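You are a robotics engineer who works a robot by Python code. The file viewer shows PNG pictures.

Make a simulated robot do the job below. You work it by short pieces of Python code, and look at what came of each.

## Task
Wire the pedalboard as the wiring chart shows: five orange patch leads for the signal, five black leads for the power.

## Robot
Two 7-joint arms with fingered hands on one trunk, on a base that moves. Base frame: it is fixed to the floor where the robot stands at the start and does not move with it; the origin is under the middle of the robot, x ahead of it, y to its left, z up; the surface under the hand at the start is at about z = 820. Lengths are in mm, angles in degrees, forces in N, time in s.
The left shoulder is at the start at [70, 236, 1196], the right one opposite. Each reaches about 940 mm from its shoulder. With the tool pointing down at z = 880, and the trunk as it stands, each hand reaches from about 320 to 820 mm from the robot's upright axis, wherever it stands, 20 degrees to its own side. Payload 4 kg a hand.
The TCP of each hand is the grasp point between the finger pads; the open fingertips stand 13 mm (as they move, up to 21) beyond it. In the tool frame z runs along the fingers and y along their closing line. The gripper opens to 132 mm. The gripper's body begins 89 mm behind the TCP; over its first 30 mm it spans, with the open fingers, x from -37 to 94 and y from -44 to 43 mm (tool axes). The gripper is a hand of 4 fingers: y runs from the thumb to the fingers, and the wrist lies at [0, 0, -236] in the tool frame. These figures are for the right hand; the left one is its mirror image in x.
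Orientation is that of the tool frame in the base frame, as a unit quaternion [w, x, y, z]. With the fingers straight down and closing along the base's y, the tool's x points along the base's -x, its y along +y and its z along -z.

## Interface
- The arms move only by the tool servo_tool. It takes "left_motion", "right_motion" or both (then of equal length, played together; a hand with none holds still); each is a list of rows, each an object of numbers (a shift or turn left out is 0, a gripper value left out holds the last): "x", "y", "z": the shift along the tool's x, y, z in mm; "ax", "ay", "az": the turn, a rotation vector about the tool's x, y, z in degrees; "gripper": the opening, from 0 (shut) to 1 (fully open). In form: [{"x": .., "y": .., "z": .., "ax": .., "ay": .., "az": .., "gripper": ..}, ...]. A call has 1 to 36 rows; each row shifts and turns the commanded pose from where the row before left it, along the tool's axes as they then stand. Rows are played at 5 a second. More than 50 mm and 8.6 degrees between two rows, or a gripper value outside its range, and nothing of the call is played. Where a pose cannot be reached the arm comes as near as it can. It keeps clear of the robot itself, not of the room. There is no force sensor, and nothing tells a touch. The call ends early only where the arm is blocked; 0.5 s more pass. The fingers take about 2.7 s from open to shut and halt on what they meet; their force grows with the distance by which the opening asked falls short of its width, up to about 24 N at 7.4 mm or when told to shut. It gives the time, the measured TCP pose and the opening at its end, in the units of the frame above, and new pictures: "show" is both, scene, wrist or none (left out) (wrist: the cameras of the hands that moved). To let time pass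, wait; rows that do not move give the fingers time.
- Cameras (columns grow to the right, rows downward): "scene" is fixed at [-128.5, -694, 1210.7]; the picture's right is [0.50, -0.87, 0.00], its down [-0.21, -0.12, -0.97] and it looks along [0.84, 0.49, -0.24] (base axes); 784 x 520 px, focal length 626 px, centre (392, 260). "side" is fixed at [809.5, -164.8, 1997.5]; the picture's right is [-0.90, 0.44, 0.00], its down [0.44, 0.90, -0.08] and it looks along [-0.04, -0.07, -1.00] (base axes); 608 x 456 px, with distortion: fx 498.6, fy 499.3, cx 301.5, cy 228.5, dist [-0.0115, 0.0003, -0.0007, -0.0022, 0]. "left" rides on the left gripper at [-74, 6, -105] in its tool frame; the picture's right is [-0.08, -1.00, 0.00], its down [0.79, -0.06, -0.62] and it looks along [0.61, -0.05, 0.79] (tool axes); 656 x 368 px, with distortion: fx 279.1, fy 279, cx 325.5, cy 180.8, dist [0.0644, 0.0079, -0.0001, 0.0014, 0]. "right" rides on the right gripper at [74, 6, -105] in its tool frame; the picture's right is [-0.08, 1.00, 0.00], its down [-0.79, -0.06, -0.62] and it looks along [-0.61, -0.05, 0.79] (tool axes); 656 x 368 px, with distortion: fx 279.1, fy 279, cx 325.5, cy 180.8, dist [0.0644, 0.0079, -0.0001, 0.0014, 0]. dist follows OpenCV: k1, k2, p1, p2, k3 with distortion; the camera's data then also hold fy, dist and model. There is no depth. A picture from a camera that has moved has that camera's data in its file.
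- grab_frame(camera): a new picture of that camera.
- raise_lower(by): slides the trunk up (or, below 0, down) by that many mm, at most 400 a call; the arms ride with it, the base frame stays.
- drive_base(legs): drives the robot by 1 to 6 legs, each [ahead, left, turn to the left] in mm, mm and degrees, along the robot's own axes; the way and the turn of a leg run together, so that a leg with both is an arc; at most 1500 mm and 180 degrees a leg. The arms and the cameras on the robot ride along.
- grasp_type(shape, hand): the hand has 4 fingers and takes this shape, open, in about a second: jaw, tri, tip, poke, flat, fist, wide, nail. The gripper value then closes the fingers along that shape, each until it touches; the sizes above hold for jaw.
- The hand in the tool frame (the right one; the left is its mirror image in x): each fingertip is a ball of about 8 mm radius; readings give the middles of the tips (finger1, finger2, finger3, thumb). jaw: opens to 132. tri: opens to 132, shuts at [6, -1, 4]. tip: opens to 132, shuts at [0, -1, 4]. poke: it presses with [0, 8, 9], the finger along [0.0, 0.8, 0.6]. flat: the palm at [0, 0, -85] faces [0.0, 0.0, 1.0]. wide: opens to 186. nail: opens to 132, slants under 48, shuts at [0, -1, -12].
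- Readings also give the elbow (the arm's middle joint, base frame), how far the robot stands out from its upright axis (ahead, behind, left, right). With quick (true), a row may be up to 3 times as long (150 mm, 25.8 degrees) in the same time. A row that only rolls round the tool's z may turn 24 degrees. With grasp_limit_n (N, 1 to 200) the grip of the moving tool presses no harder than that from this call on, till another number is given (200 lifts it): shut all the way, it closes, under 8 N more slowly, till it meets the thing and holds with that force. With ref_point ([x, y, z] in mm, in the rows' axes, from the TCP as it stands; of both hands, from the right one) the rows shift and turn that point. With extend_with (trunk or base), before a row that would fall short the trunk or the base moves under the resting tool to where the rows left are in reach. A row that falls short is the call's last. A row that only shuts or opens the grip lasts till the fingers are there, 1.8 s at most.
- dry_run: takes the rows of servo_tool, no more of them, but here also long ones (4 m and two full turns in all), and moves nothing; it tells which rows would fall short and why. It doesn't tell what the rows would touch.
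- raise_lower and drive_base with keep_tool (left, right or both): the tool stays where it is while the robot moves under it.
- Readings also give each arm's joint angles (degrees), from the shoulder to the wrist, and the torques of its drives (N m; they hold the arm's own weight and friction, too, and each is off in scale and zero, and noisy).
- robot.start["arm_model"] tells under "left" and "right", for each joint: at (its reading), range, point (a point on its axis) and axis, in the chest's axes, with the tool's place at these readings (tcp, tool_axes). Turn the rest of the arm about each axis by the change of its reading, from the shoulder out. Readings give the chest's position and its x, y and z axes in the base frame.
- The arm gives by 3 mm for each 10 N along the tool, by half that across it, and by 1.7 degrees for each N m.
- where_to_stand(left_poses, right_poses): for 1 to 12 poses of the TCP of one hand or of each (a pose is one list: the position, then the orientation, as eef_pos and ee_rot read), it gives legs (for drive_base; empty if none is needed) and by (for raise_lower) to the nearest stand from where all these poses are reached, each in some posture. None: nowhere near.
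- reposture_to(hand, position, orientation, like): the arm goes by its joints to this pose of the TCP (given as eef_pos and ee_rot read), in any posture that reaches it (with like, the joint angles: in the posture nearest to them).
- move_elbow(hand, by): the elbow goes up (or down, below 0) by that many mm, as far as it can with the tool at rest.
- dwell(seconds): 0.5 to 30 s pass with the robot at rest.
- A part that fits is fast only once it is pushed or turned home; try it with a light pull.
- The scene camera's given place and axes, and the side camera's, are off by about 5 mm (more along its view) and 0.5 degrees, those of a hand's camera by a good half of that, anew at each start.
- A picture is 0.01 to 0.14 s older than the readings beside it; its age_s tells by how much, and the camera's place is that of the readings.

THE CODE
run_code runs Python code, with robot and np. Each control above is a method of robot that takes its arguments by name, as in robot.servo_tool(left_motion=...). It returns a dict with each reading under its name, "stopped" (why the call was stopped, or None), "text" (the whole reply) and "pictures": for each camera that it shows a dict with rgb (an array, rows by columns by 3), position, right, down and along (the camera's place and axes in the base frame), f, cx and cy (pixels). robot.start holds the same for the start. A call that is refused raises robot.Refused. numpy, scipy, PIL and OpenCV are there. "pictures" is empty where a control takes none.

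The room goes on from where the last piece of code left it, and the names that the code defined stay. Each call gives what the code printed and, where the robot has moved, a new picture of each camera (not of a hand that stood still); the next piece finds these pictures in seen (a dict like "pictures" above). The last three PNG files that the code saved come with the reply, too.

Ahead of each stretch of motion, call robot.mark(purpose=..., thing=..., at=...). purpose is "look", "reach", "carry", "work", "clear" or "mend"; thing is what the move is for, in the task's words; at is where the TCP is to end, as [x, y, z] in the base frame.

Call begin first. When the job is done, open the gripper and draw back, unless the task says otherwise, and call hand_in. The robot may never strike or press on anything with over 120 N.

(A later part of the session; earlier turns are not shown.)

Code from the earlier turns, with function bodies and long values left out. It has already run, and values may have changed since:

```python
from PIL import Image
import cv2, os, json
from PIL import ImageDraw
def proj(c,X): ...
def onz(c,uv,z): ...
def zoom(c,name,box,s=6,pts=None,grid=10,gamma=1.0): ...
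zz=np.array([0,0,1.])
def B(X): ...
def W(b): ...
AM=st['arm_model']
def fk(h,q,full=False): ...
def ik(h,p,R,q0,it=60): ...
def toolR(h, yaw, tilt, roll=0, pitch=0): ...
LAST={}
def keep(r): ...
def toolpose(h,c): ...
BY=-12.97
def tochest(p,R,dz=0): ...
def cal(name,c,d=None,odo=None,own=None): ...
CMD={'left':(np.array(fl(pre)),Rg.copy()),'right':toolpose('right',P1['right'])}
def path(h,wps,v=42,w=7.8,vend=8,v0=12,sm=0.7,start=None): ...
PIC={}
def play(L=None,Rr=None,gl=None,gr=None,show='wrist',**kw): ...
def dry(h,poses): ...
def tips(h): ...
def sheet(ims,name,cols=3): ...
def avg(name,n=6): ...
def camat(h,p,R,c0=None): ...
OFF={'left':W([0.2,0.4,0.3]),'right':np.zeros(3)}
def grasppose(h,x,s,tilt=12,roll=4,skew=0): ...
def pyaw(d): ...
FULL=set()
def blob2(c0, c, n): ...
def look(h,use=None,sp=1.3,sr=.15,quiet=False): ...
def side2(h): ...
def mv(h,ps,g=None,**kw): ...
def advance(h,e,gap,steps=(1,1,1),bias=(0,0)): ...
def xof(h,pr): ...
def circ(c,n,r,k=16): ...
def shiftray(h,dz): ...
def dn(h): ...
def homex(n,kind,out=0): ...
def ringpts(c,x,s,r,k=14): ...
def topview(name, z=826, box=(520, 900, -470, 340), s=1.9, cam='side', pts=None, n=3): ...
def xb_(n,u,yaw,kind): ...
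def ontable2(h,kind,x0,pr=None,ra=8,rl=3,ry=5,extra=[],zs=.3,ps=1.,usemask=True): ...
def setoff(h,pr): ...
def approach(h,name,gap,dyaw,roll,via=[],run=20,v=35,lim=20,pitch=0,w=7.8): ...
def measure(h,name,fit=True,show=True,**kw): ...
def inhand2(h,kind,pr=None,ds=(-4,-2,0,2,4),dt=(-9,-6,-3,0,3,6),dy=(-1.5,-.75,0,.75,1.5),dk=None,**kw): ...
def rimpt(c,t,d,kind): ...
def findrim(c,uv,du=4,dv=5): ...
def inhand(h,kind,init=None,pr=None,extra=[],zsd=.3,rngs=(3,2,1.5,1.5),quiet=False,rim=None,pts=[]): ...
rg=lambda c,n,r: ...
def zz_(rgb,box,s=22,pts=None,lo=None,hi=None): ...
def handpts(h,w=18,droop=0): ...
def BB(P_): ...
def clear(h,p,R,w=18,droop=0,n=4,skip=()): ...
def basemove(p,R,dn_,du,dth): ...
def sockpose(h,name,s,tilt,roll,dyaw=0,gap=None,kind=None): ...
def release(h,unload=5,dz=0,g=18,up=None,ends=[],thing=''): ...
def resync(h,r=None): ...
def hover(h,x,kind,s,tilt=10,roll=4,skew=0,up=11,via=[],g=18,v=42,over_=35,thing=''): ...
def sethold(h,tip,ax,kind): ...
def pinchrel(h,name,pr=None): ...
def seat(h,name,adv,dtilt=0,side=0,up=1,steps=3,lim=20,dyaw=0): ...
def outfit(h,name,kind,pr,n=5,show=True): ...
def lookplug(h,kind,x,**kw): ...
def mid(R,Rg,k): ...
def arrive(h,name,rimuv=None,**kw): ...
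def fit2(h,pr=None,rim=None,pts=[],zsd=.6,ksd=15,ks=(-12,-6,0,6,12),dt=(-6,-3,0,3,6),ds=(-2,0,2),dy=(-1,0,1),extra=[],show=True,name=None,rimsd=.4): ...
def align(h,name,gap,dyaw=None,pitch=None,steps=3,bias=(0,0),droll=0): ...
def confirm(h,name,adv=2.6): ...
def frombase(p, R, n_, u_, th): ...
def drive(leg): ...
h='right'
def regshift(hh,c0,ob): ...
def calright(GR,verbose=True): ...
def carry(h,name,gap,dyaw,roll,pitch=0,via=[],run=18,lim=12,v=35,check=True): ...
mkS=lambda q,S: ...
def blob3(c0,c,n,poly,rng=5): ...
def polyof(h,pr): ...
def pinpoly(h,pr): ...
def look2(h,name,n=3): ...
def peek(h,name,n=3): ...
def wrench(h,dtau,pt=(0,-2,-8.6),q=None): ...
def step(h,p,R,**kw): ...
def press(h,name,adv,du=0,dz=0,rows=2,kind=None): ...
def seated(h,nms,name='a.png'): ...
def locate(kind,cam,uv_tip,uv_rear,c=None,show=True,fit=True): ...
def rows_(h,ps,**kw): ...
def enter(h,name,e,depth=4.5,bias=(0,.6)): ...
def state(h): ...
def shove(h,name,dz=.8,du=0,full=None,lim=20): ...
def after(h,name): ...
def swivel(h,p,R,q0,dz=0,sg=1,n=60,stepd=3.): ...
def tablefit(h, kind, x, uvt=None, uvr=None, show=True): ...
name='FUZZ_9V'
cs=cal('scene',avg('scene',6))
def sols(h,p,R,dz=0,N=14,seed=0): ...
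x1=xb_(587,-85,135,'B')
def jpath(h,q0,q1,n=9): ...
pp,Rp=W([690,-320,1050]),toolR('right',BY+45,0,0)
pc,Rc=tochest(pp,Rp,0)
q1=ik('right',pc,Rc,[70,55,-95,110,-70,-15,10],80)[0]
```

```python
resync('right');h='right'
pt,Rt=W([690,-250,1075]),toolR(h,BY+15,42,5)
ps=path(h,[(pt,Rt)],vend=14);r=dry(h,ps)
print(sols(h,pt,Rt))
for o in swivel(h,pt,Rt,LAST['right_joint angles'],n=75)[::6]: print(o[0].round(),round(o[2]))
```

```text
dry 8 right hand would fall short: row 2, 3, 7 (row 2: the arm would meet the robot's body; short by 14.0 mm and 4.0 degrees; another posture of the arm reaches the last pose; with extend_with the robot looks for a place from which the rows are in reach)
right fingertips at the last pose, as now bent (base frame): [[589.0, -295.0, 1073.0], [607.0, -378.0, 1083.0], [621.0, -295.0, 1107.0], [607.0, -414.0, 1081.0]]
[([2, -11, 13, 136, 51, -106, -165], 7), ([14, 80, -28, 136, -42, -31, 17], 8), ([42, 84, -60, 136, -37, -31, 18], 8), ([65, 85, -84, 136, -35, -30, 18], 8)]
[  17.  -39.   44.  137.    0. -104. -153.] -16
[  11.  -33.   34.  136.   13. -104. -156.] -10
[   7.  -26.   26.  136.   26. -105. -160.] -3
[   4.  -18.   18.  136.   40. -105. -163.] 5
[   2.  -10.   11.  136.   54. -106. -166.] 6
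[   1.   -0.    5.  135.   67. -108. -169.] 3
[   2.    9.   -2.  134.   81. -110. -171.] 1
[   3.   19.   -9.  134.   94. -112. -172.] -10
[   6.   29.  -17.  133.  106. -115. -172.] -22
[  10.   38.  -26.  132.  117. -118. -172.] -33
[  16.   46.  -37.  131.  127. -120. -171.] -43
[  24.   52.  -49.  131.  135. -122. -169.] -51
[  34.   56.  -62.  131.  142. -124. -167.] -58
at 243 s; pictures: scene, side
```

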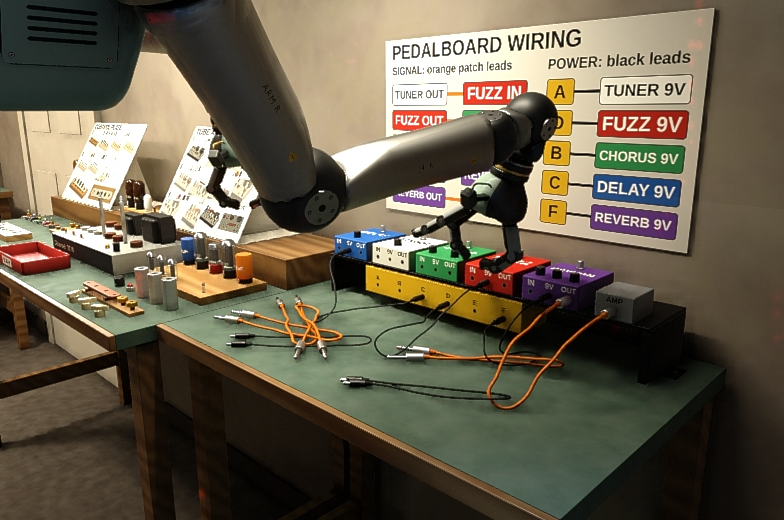

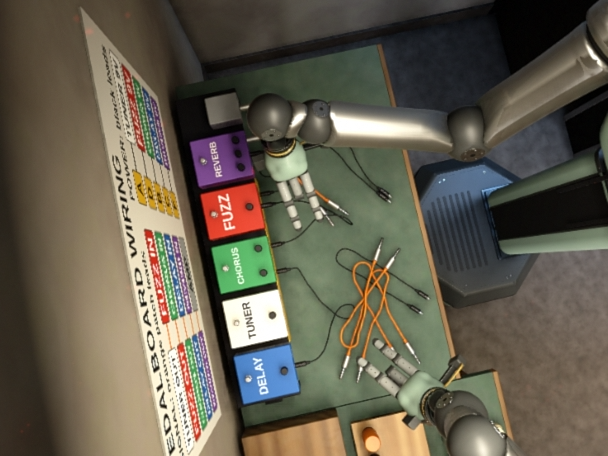

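```python
for P,yw,tl,rl in [((770,-470,950),0,20,0),((790,-480,960),0,25,10),((800,-480,975),10,25,15),((780,-520,960),10,22,15)]:
    pt,Rt=W(P),toolR(h,BY+yw,tl,rl)
    ps=path(h,[(W([785,-280,965]),mid(CMD[h][1],Rt,.3)),(pt,Rt)],vend=14);r=dry(h,ps)
    print(P,[ (o[0].round().astype(int).tolist(),round(o[2])) for o in swivel(h,pt,Rt,[35,0,10,60,0,-90,-100],n=75)[::12]])
```

```text
dry 10 every row is in reach
right fingertips at the last pose, as now bent (base frame): [[643.0, -523.0, 949.0], [645.0, -609.0, 958.0], [684.0, -531.0, 968.0], [636.0, -644.0, 960.0]]
(770, -470, 950) [([23, 1, 42, 91, -10, -94, -122], 21), ([22, 3, 34, 91, 18, -94, -143], 21), ([24, 5, 28, 87, 46, -95, -164], 8), ([27, 9, 23, 82, 73, -96, -187], -15), ([32, 11, 20, 74, 98, -96, -211], -39), ([40, 3, 37, 73, 100, -80, -226], -54), ([52, -5, 60, 76, 91, -60, -236], -64)]
dry 10 every row is in reach
right fingertips at the last pose, as now bent (base frame): [[660.0, -539.0, 974.0], [660.0, -625.0, 971.0], [699.0, -550.0, 997.0], [652.0, -660.0, 966.0]]
(790, -480, 960) [([33, 0, 56, 84, -13, -96, -128], 19), ([32, 1, 48, 84, 15, -96, -149], 19), ([33, 3, 42, 81, 43, -97, -171], 1), ([36, 7, 37, 74, 70, -97, -193], -21), ([41, 10, 36, 65, 94, -96, -217], -45), ([52, 5, 55, 64, 97, -77, -234], -62), ([64, 2, 78, 67, 89, -56, -243], -71)]
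dry 10 every row is in reach
right fingertips at the last pose, as now bent (base frame): [[652.0, -545.0, 998.0], [667.0, -629.0, 987.0], [692.0, -550.0, 1020.0], [665.0, -664.0, 980.0]]
(800, -480, 975) [([40, 4, 60, 75, -16, -103, -135], 12), ([38, 5, 52, 75, 12, -103, -156], 12), ([38, 8, 43, 72, 40, -104, -176], -4), ([40, 13, 35, 64, 66, -106, -198], -26), ([44, 18, 28, 53, 91, -110, -219], -47), ([51, 20, 31, 41, 106, -106, -238], -66), ([58, 15, 54, 45, 101, -81, -244], -72)]
dry 11 every row is in reach
right fingertips at the last pose, as now bent (base frame): [[623.0, -579.0, 984.0], [639.0, -663.0, 972.0], [664.0, -585.0, 1004.0], [637.0, -698.0, 965.0]]
(780, -520, 960) [([40, 10, 61, 69, -17, -103, -137], 12), ([38, 11, 53, 69, 11, -103, -158], 12), ([39, 13, 45, 65, 39, -103, -179], -7), ([42, 17, 38, 56, 65, -104, -201], -29), ([49, 21, 38, 43, 86, -99, -224], -52), ([59, 20, 57, 38, 93, -78, -239], -67), ([68, 19, 80, 40, 91, -53, -247], -75)]
at 243 s; pictures: scene, side
```

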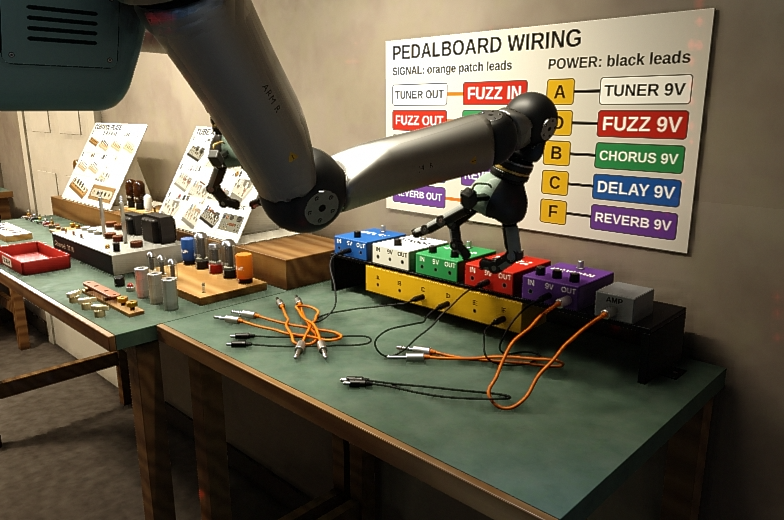

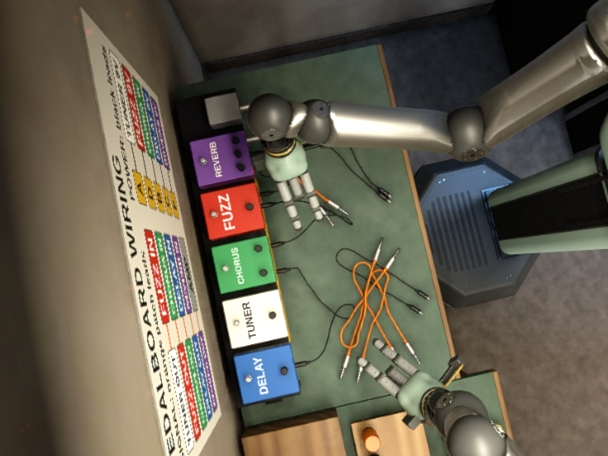

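```python
for P,yw,tl,rl in [((800,-520,965),0,25,-15),((810,-540,980),0,25,-20),((790,-560,975),10,25,-20),((800,-560,1000),20,28,-28)]:
    pt,Rt=W(P),toolR(h,BY+yw,tl,rl)
    ps=path(h,[(W([790,-280,965]),mid(CMD[h][1],Rt,.3)),(pt,Rt)],vend=14);r=dry(h,ps)
    print(P,[ (o[0].round().astype(int).tolist(),round(o[2])) for o in swivel(h,pt,Rt,[35,0,10,60,0,-80,-100],n=75)[::12]])
```

```text
dry 11 every row is in reach
right fingertips at the last pose, as now bent (base frame): [[660.0, -582.0, 936.0], [662.0, -662.0, 968.0], [701.0, -584.0, 957.0], [653.0, -696.0, 979.0]]
(800, -520, 965) [([18, 11, 30, 89, -10, -81, -115], 34), ([20, 7, 29, 89, 16, -81, -140], 30), ([25, 4, 29, 87, 40, -79, -165], 7), ([33, -1, 36, 83, 59, -72, -192], -20), ([46, -8, 54, 82, 66, -59, -215], -43), ([61, -12, 76, 83, 62, -44, -232], -60), ([77, -11, 99, 85, 53, -31, -248], -76)]
dry 11 every row is in reach
right fingertips at the last pose, as now bent (base frame): [[665.0, -607.0, 943.0], [667.0, -683.0, 982.0], [706.0, -607.0, 963.0], [659.0, -716.0, 996.0]]
(810, -540, 980) [([17, 16, 25, 88, -8, -79, -113], 36), ([20, 11, 24, 88, 17, -79, -138], 34), ([25, 7, 26, 85, 40, -76, -164], 8), ([34, 0, 35, 82, 57, -68, -191], -19), ([46, -8, 53, 81, 62, -55, -213], -41), ([62, -12, 75, 82, 58, -40, -231], -59), ([78, -12, 99, 84, 49, -28, -247], -75)]
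dry 12 every row is in reach
right fingertips at the last pose, as now bent (base frame): [[624.0, -624.0, 937.0], [640.0, -699.0, 976.0], [665.0, -616.0, 958.0], [637.0, -732.0, 990.0]]
(790, -560, 975) [([19, 11, 40, 88, -20, -79, -126], 34), ([18, 17, 37, 86, -43, -76, -100], 39), ([15, 29, 28, 83, -59, -67, -73], 25), ([13, 45, 10, 82, -62, -53, -51], 22), ([17, 60, -12, 83, -57, -39, -34], 27), ([31, 70, -39, 84, -50, -30, -22], 34), ([51, 74, -67, 85, -45, -25, -15], 39)]
dry 12 every row is in reach
right fingertips at the last pose, as now bent (base frame): [[619.0, -637.0, 948.0], [646.0, -702.0, 999.0], [656.0, -619.0, 969.0], [649.0, -733.0, 1017.0]]
(800, -560, 1000) [([20, 8, 45, 91, -30, -74, -134], 31), ([16, 18, 39, 89, -48, -68, -106], 36), ([10, 33, 25, 88, -56, -57, -81], 28), ([7, 51, 7, 88, -53, -44, -60], 31), ([13, 67, -16, 89, -45, -33, -43], 39), ([30, 76, -43, 90, -39, -27, -34], 45), ([51, 79, -71, 91, -35, -25, -28], 49)]
at 243 s; pictures: scene, side
```

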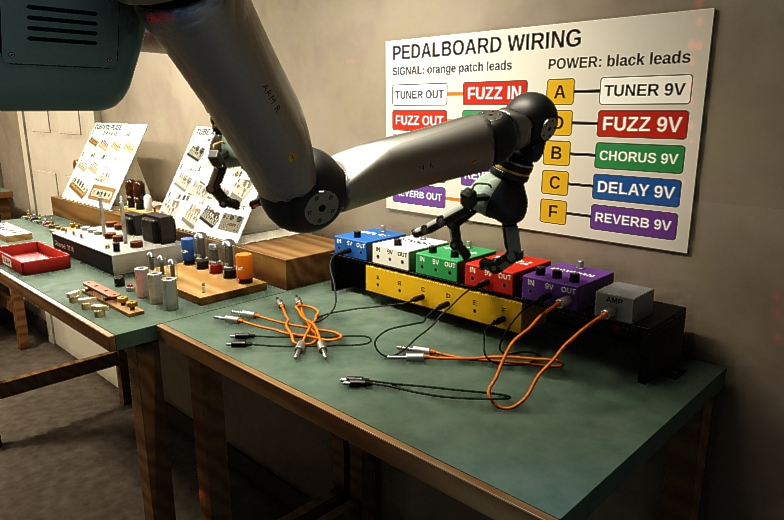

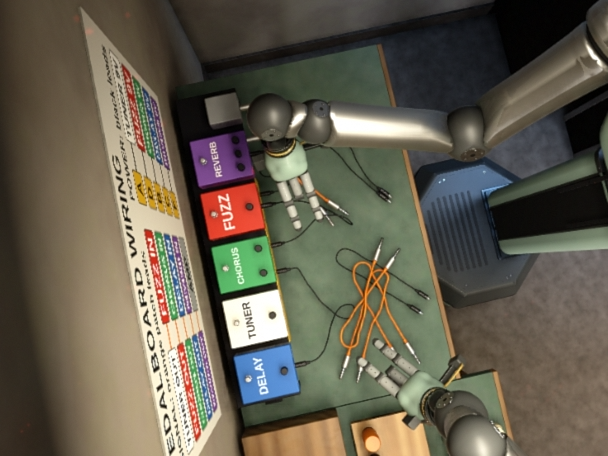

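```python
pt,Rt=W([795,-470,990]),toolR(h,BY+10,30,-22)
ps=path(h,[(W([790,-280,975]),mid(CMD[h][1],Rt,.35)),(pt,Rt)],vend=14);r=dry(h,ps)
print(min(clear(h,p,R,18,2,n=1)[0][1] for p,R in ps))
if 'every row' in r['text']:
    robot.mark(purpose='clear',thing='black power lead in FUZZ 9V',at=pt.tolist())
    r=mv(h,ps)
    r=keep(robot.move_elbow(hand='right',by=200));print(r['stopped'],r['right_joint angles'],B(np.array(r['right_elbow'])),r['clock'])
```

```text
dry 10 every row is in reach
right fingertips at the last pose, as now bent (base frame): [[649.0, -539.0, 947.0], [664.0, -612.0, 991.0], [688.0, -530.0, 971.0], [661.0, -645.0, 1006.0]]
53.3
right rows 10 B [ 792.3 -466.3  988.6] err [-2.74  3.68 -1.45] [ 0.25 -0.37 -0.06] w 18.8 tips [0.3, 16.6, -10.5] [0.7, -19.4, -13.5] q [  10.    5.   31.  103.  -20.  -77. -117.] t 245.8
None [20.9, 65.6, -29.1, 100.4, -50.4, -43.9, -17.4] [ 349.9930886  -525.14490184 1254.4       ] 248.4
at 248 s; pictures: scene, right, side
```

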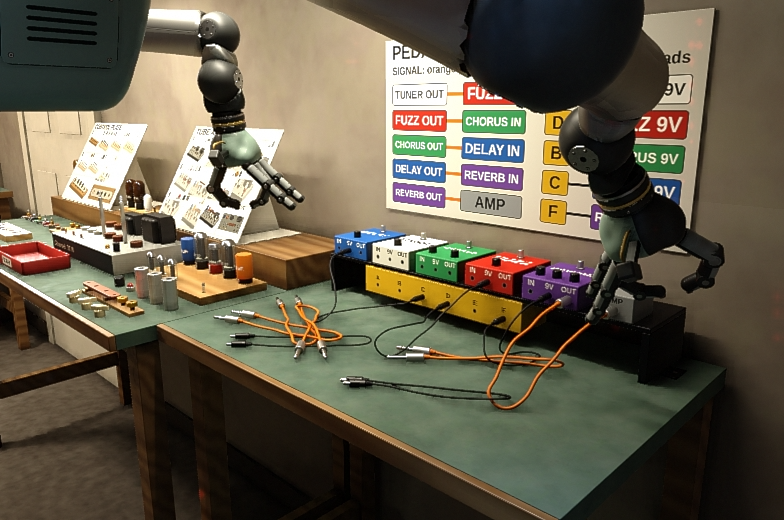

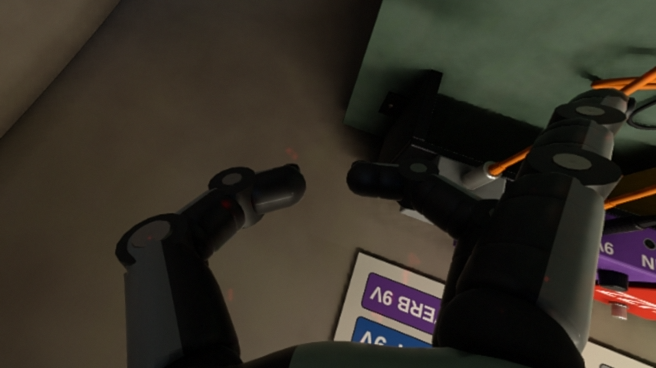

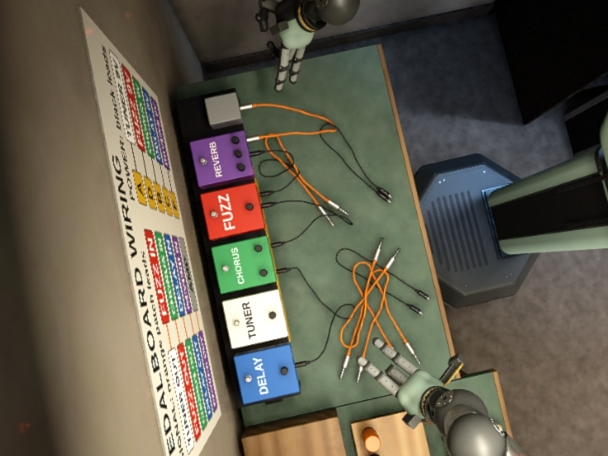

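```python
resync('right')
cs=cal('scene',avg('scene',4));cd=cal('side',avg('side',4))
print(B(onz(cs,[(118,349),(160,326),(2,290)],821)).round())
print(B(onz(cd,[(494,371),(456,376),(382,46)],821)).round())
sheet([zoom(cs,None,[0,280,300,520],3,gamma=.5),zoom(cd,None,[380,120,608,440],2.6,gamma=.5)],'a.png')
topview('t.png');print(LAST['stands out'])
```

```text
[[426. 282. 821.]
 [527. 337. 821.]
 [403. 810. 821.]]
[[ 446.  354.  821.]
 [ 535.  344.  821.]
 [ 514. -459.  821.]]
[608.0, 288.0, 571.0, 625.0]
at 248 s; pictures: a.png, t.png
```

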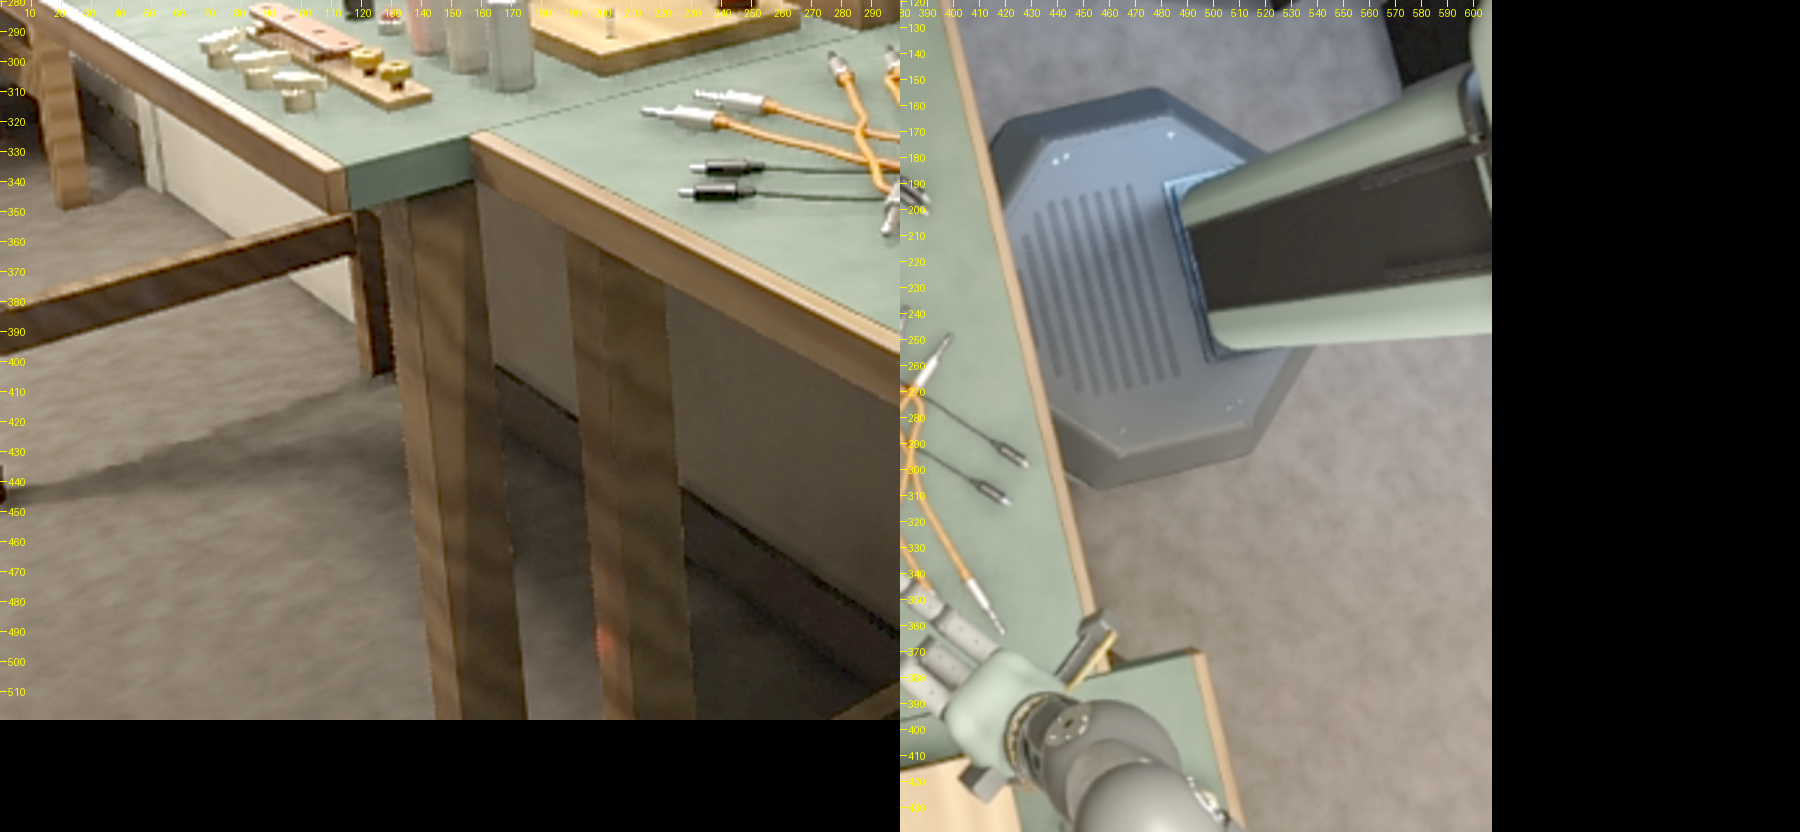

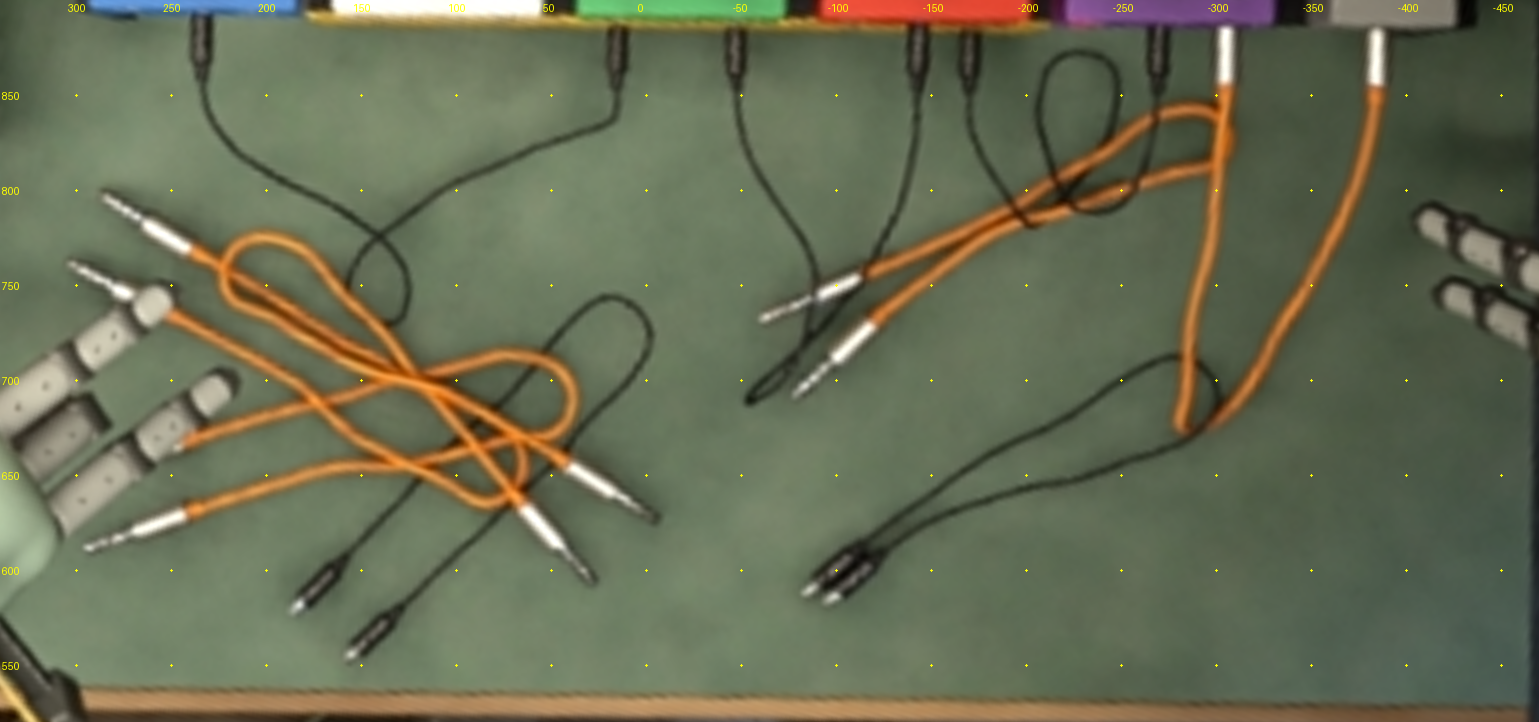

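```python
h='right';OFF[h]=np.array([0,0,0.])
Rs=toolR(h,BY+128,6,-3);FT=np.array([0,33,5.])
land=W([644,-173,821.3+8]);p1=land-Rs@FT+28*zz
ps=path(h,[(W([700,-330,985]),mid(CMD[h][1],Rs,.55)),(p1+40*zz,Rs),(p1,Rs)],vend=6)
r=dry(h,ps);print(len(ps),min(clear(h,p,R,50,0,n=1)[0][1] for p,R in ps))
if 'every row' in r['text']:
    robot.mark(purpose='reach',thing='black power lead for B and CHORUS 9V',at=p1.tolist())
    r=mv(h,ps,50);print(tips(h))
```

```text
dry 18 every row is in reach
right fingertips at the last pose, as now bent (base frame): [[538.0, -363.0, 868.0], [603.0, -307.0, 876.0], [517.0, -323.0, 875.0], [636.0, -292.0, 880.0]]
18 39.2
right rows 18 B [ 670.7 -152.9  867.7] err [0.57 0.34 3.7 ] [ 0.12  0.22 -0.06] w 50.2 tips [0.5, 32.7, -9.3] [-0.1, -35.6, -11.0] q [ 62.  40. -89.  94. -69. -17. -79.] t 252.3
[[ 22.9  99.7  -9.5]
 [  0.5  32.7  -9.3]
 [-23.1 102.3 -11.8]
 [ -0.1 -35.6 -11. ]]
at 252 s; pictures: scene, right, side
```

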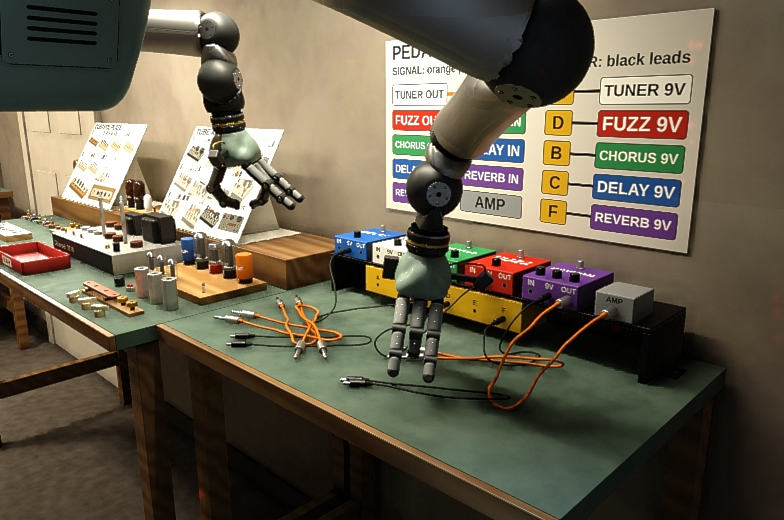

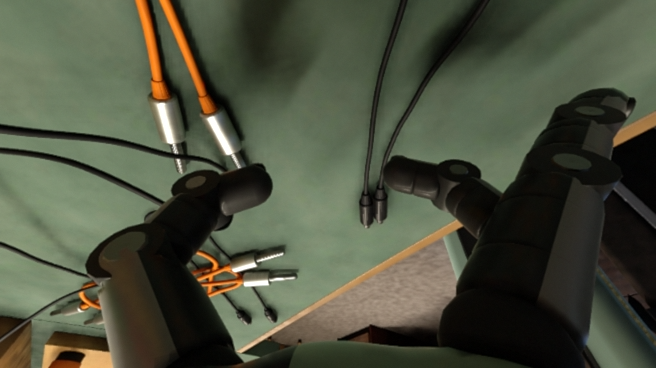

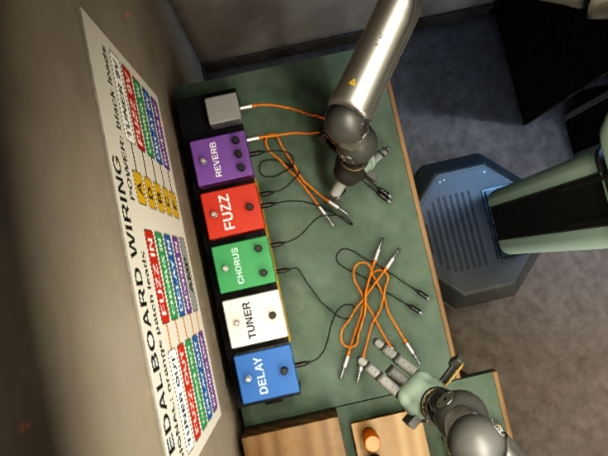

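```python
print(B(np.array(LAST[h+'_eef_pos'])),B(CMD[h][0]))
zr=(LAST[h+'_eef_pos'][2]+toolpose(h,PIC[h])[0][2])/2;OFF[h]=np.array([0,0,zr-CMD[h][0][2]]);pr=(CMD[h][0]+OFF[h],CMD[h][1]);PIC[h]=avg(h,3);c=camat(h,*pr)
def rect(c,name,z,box,s=6,gam=.6,pts=[]):
    Wd=int((box[3]-box[2])*s);H=int((box[1]-box[0])*s);uu_,nn_=np.meshgrid(box[3]-np.arange(Wd)/s,box[1]-np.arange(H)/s)
    q=proj(c,W(np.c_[nn_.ravel(),uu_.ravel(),np.full(nn_.size,z)])).astype(np.float32)
    a=cv2.remap(c['rgb'],q[:,0].reshape(H,Wd),q[:,1].reshape(H,Wd),cv2.INTER_CUBIC);im=Image.fromarray((255*(a/255.)**gam).clip(0,255).astype(np.uint8));d=ImageDraw.Draw(im);g=10 if s>=5 else 20
    for u in range(-(-box[2]//g)*g,box[3],g):
        d.text(((box[3]-u)*s-8,2),str(u),fill=(255,255,0))
        for n_ in range(-(-box[0]//g)*g,box[1],g):
            X,Y=(box[3]-u)*s,(box[1]-n_)*s;d.ellipse([X-1,Y-1,X+1,Y+1],fill=(255,255,0))
    for n_ in range(-(-box[0]//g)*g,box[1],g): d.text((2,(box[1]-n_)*s-5),str(n_),fill=(255,255,0))
    for p in pts:
        X,Y=(box[3]-p[1])*s,(box[1]-p[0])*s;d.ellipse([X-8*s,Y-8*s,X+8*s,Y+8*s],outline=(0,255,255))
    if name: im.save(name)
    return im
sheet([rect(c,None,823,(560,700,-230,-60),5),rect(c,None,826.4,(560,700,-230,-60),5)],'a.png')
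```

```text
[ 671.14785908 -152.04604979  866.        ] [ 670.08541068 -153.28308619  863.99288124]
at 252 s; pictures: a.png
```

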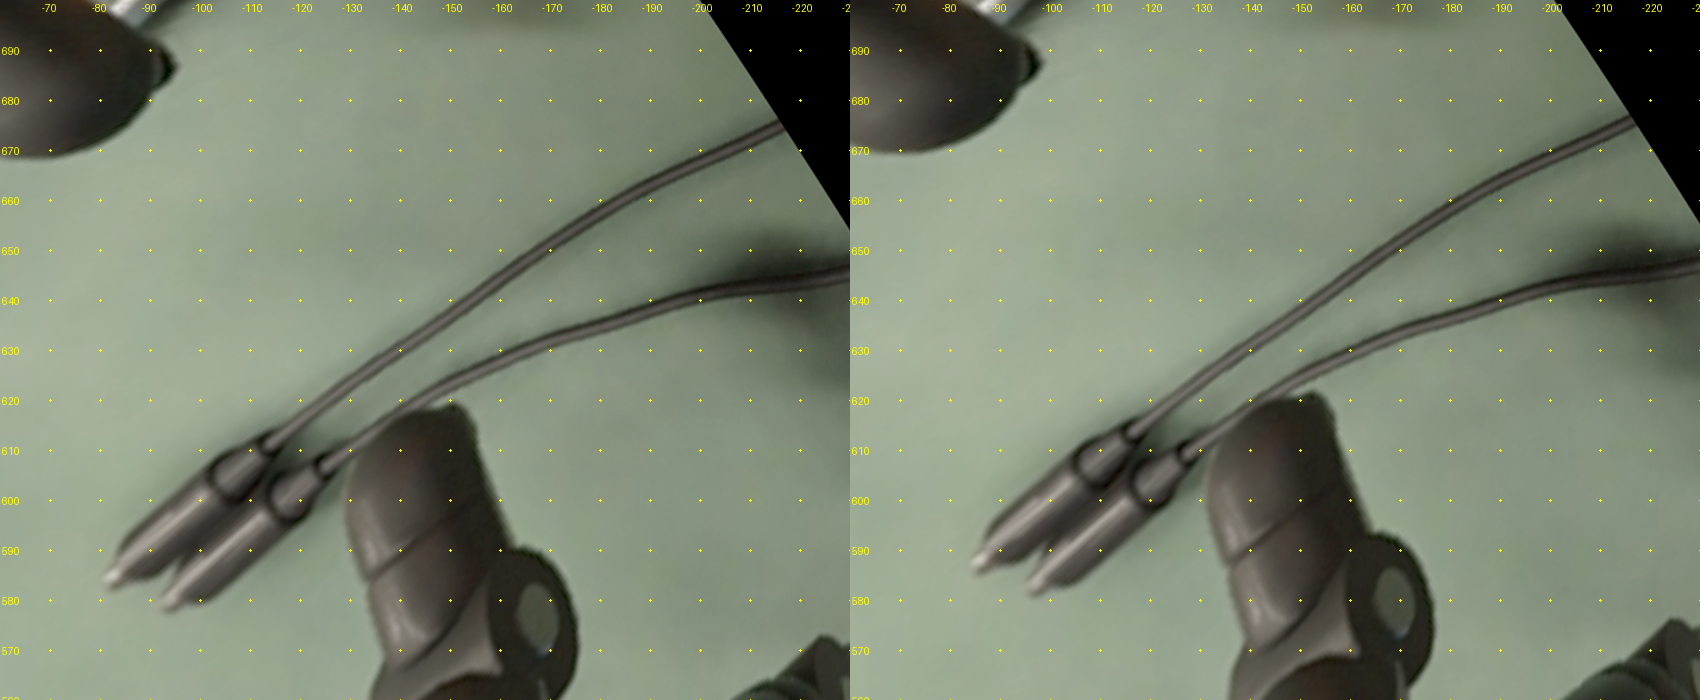

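```python
cs2=cs  # picture from before the hand came
from scipy.optimize import minimize_scalar
def darkline(c,x,y0,y1):
    g=c['rgb'].astype(float).mean(2)[y0:y1,x];i=int(np.argmin(g));w=np.clip(np.median(g)-g[max(i-2,0):i+3]-8,0,None);return y0+max(i-2,0)+(w*np.arange(len(w))).sum()/w.sum()
im=rect(cd,None,823,(600,730,-330,-150),5);im2=rect(cs2,None,823,(600,730,-330,-150),5)
sheet([im,im2],'a.png')
```

```text
at 252 s; pictures: a.png
```

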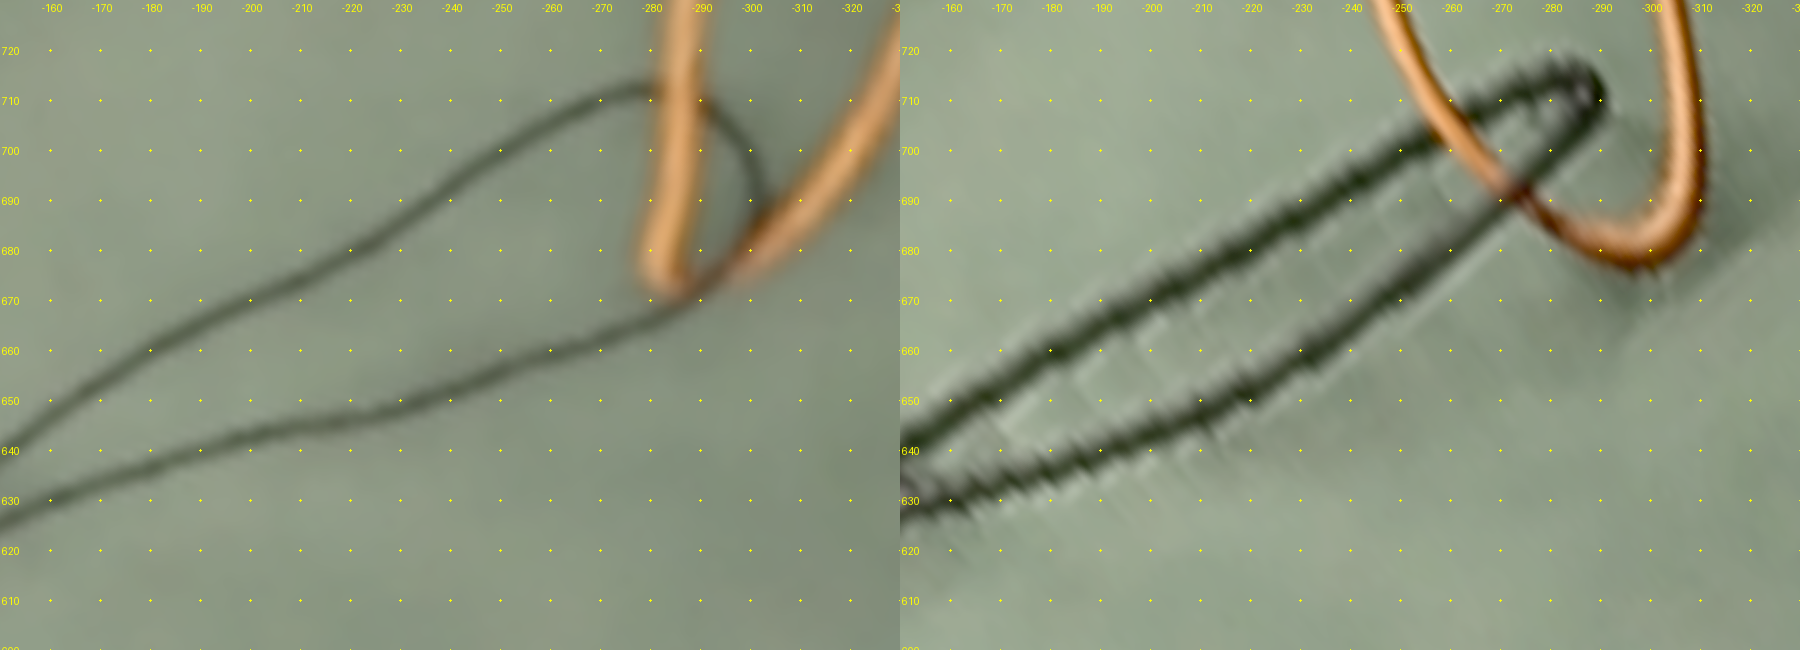

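```python
Rc_=toolR(h,BY+112,3,3);BALL=np.array([0,-1.3,-11.8])
pc_=W([654.5,-247,821.3+9.3])-Rc_@BALL-OFF[h]
ps=path(h,[(pc_+22*zz,Rc_),(pc_,Rc_)],v=30,vend=4);r=dry(h,ps)
robot.mark(purpose='reach',thing='black power lead for B and CHORUS 9V',at=pc_.tolist())
r=mv(h,ps,18)
```

```text
dry 6 every row is in reach
right fingertips at the last pose, as now bent (base frame): [[486.0, -425.0, 831.0], [548.0, -392.0, 829.0], [477.0, -380.0, 837.0], [616.0, -381.0, 827.0]]
right rows 6 B [ 651.2 -245.5  818.6] err [-1.31  1.62  2.51] [-0.16  0.39  0.02] w 18.5 tips [0.3, 15.6, -10.8] [0.1, -19.9, -11.6] q [ 57.  45. -90.  88. -68. -18. -74.] t 253.9
at 254 s; pictures: scene, right, side
```

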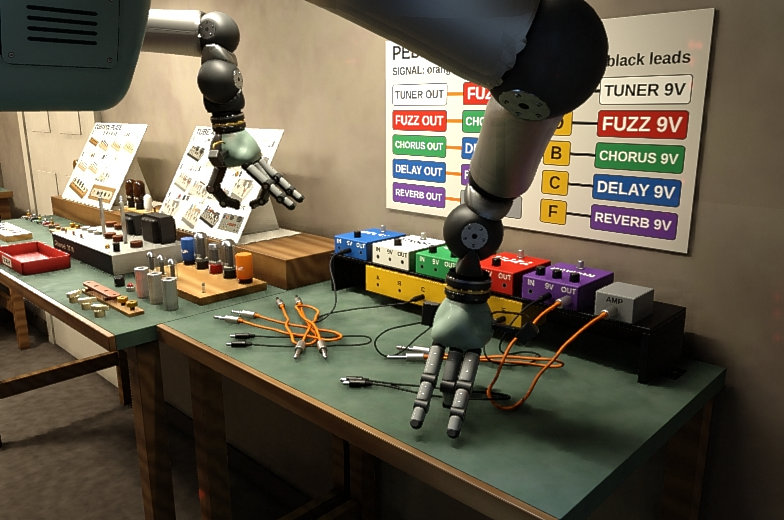

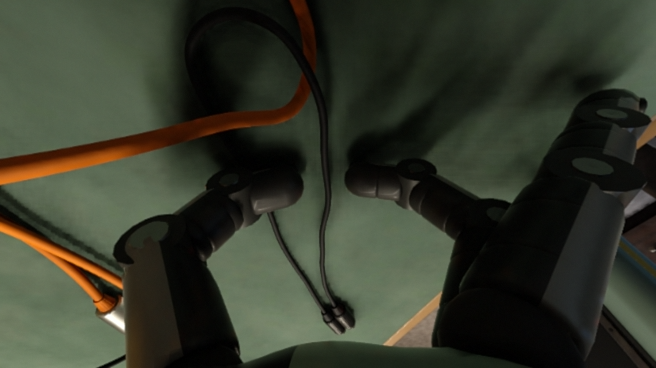

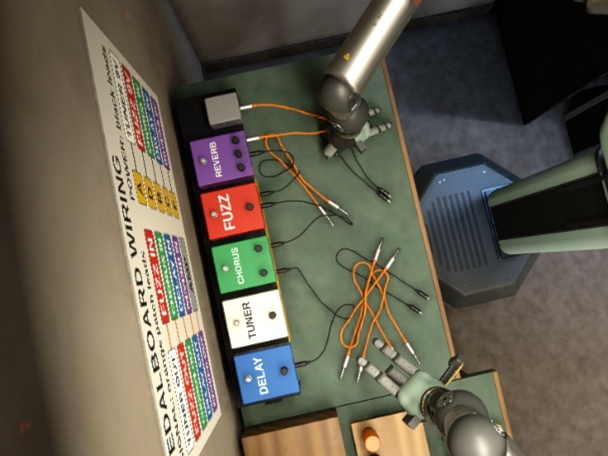

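```python
robot.mark(purpose='work',thing='black power lead for B and CHORUS 9V',at=(pc_+W([-55,-70,6])).tolist())
r=play(Rr=[CMD[h]],gr=0,grasp_limit_n=6);A1=PIC[h]
ps=path(h,[(pc_+W([-14,-8,7]),Rc_),(pc_+W([-55,-70,7]),toolR(h,BY+100,3,3))],v=22,vend=6,v0=6)
r=mv(h,ps)
Image.fromarray(A1['rgb']).save('a.png')
```

```text
right rows 1 B [ 652.8 -245.3  819.4] err [0.26 1.83 3.31] [-0.05  0.3   0.02] w 0.0 tips [-0.1, 5.5, -9.1] [0.1, -10.1, -11.3] q [ 57.  46. -90.  88. -68. -18. -73.] t 255.2
right rows 7 B [ 596.  -315.9  824.8] err [-1.52  1.21  1.76] [-0.05  0.5  -0.  ] w 0.0 tips [-0.1, 4.7, -10.0] [0.1, -10.1, -11.3] q [ 53.  60. -88.  98. -63. -18. -67.] t 257.4
at 257 s; pictures: scene, right, side, a.png
```

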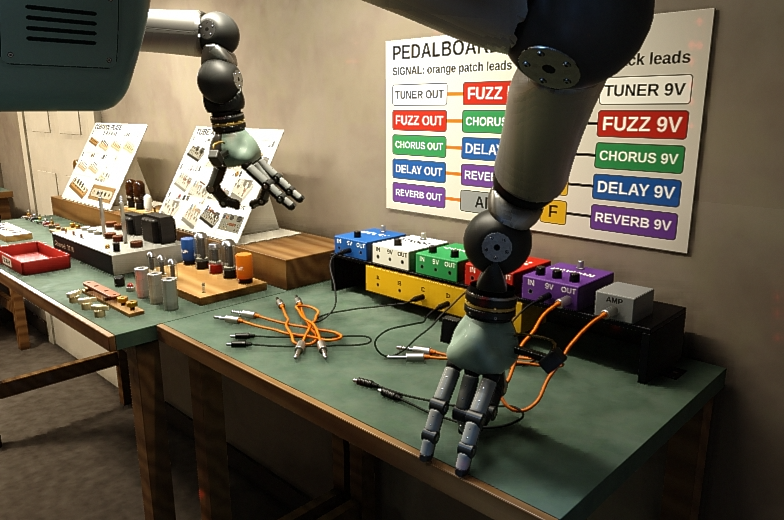

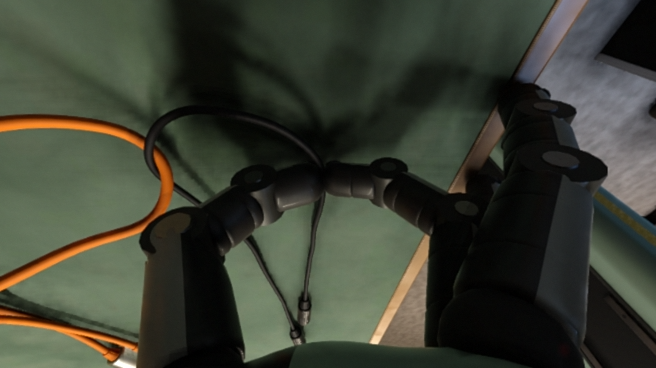

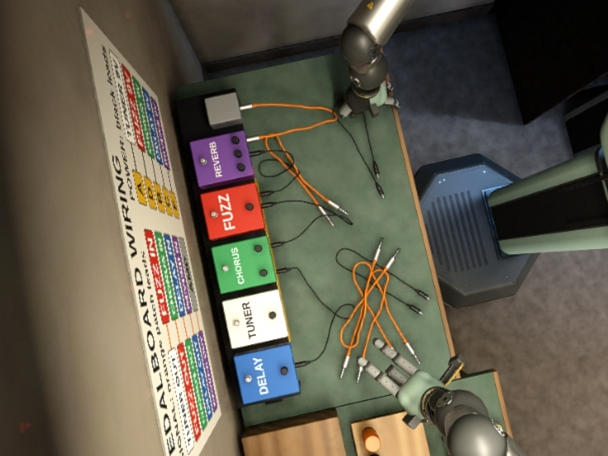

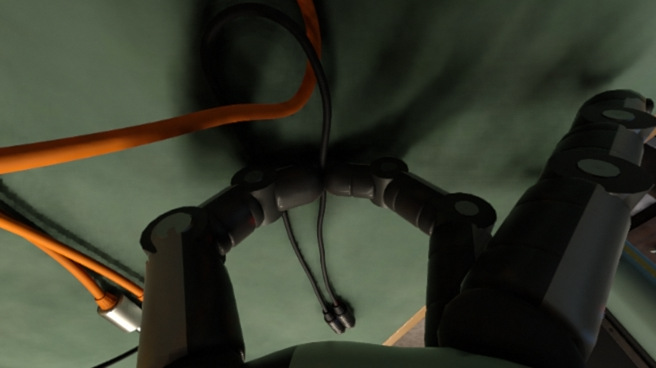

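```python
cd=cal('side',avg('side',4));cs=cal('scene',avg('scene',4))
sheet([rect(cd,None,826.4,(540,720,-330,-70),5),zoom(cs,None,[345,368,425,412],12,gamma=.7)],'a.png',1)
```

```text
at 257 s; pictures: a.png
```

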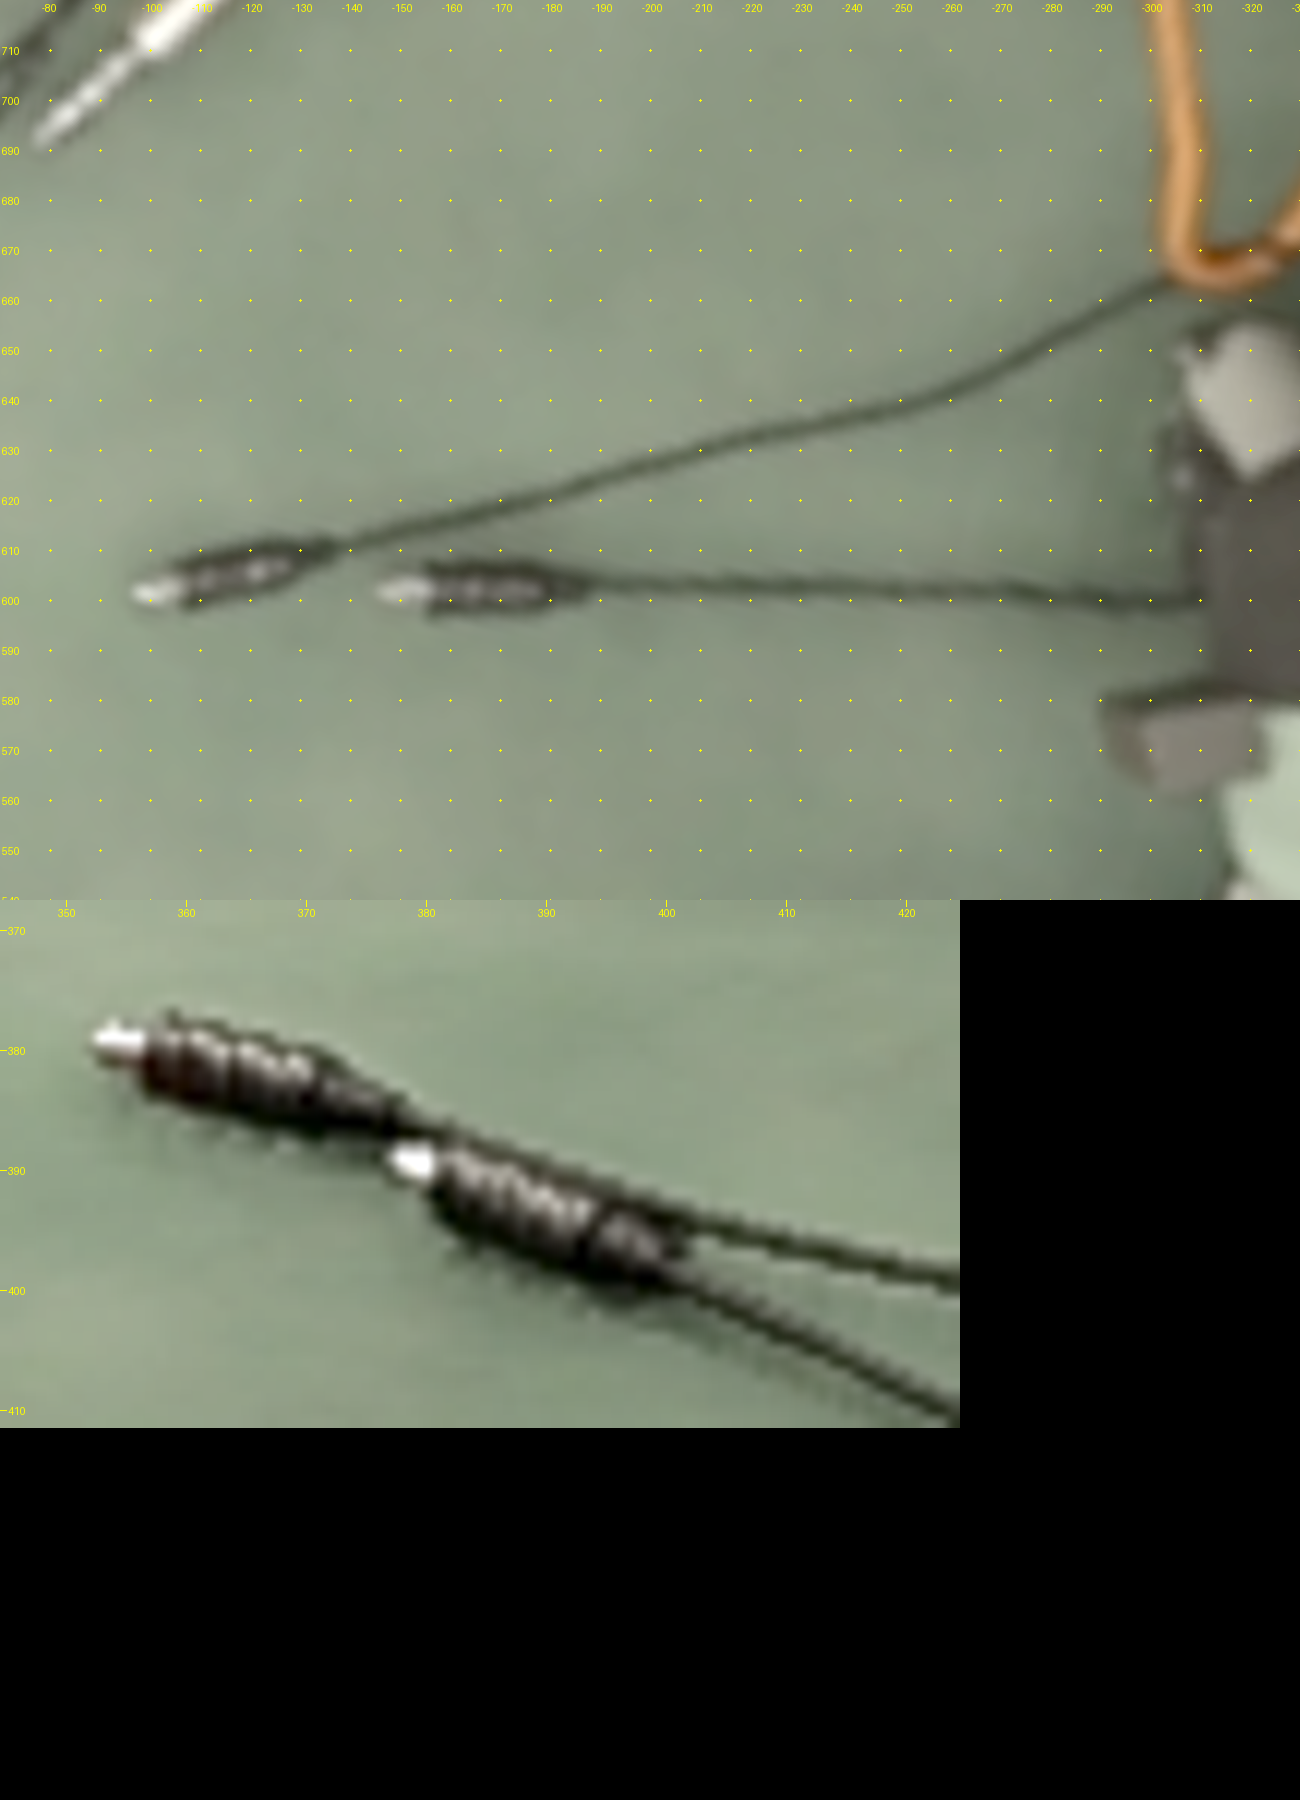

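```python
p,R=CMD[h];pa=p+W([5,-14,-2])
robot.mark(purpose='clear',thing='black power lead for B and CHORUS 9V',at=(pa+25*zz).tolist())
play(Rr=[(p+W([2.5,-7,-1]),R),(pa,R),(pa,R)],gr=[None,None,18],show='none')
OFF[h]=W([-.5,1.2,2.])
x=xb_(601,-96.5,104,'B')
r=hover(h,x,'B',36,7,4.5,0,up=11,via=[(pa+W([0,4,24]),R)],g=18,over_=14,thing='black power lead for B and CHORUS 9V')
x1=tablefit(h,'B',x)
```

```text
clear [(('table', 'idleR'), 14.6), (('table', 'idleF'), 26.4), (('table', 'palm'), 70.5)]
right rows 8 B [ 606.4 -130.4  830.6] err [-1.95  1.7   2.68] [-0.07 -0.01 -0.07] w 17.3 tips [0.2, 16.7, -10.2] [0.3, -19.4, -12.9] q [ 55.  38. -88.  96. -71. -22. -51.] t 261.6
fit tip [ 602.1 -100.5  826.4] yaw 102.7 pitch -0.0 [] sd [0.1 0.4 0.4 0.3 0.9] [(112, 0.13)]
[ 602.1 -100.5  826.4] 102.7 shift [ 1.1 -4.   0. ]
at 262 s; pictures: scene, right, side, b.png
```

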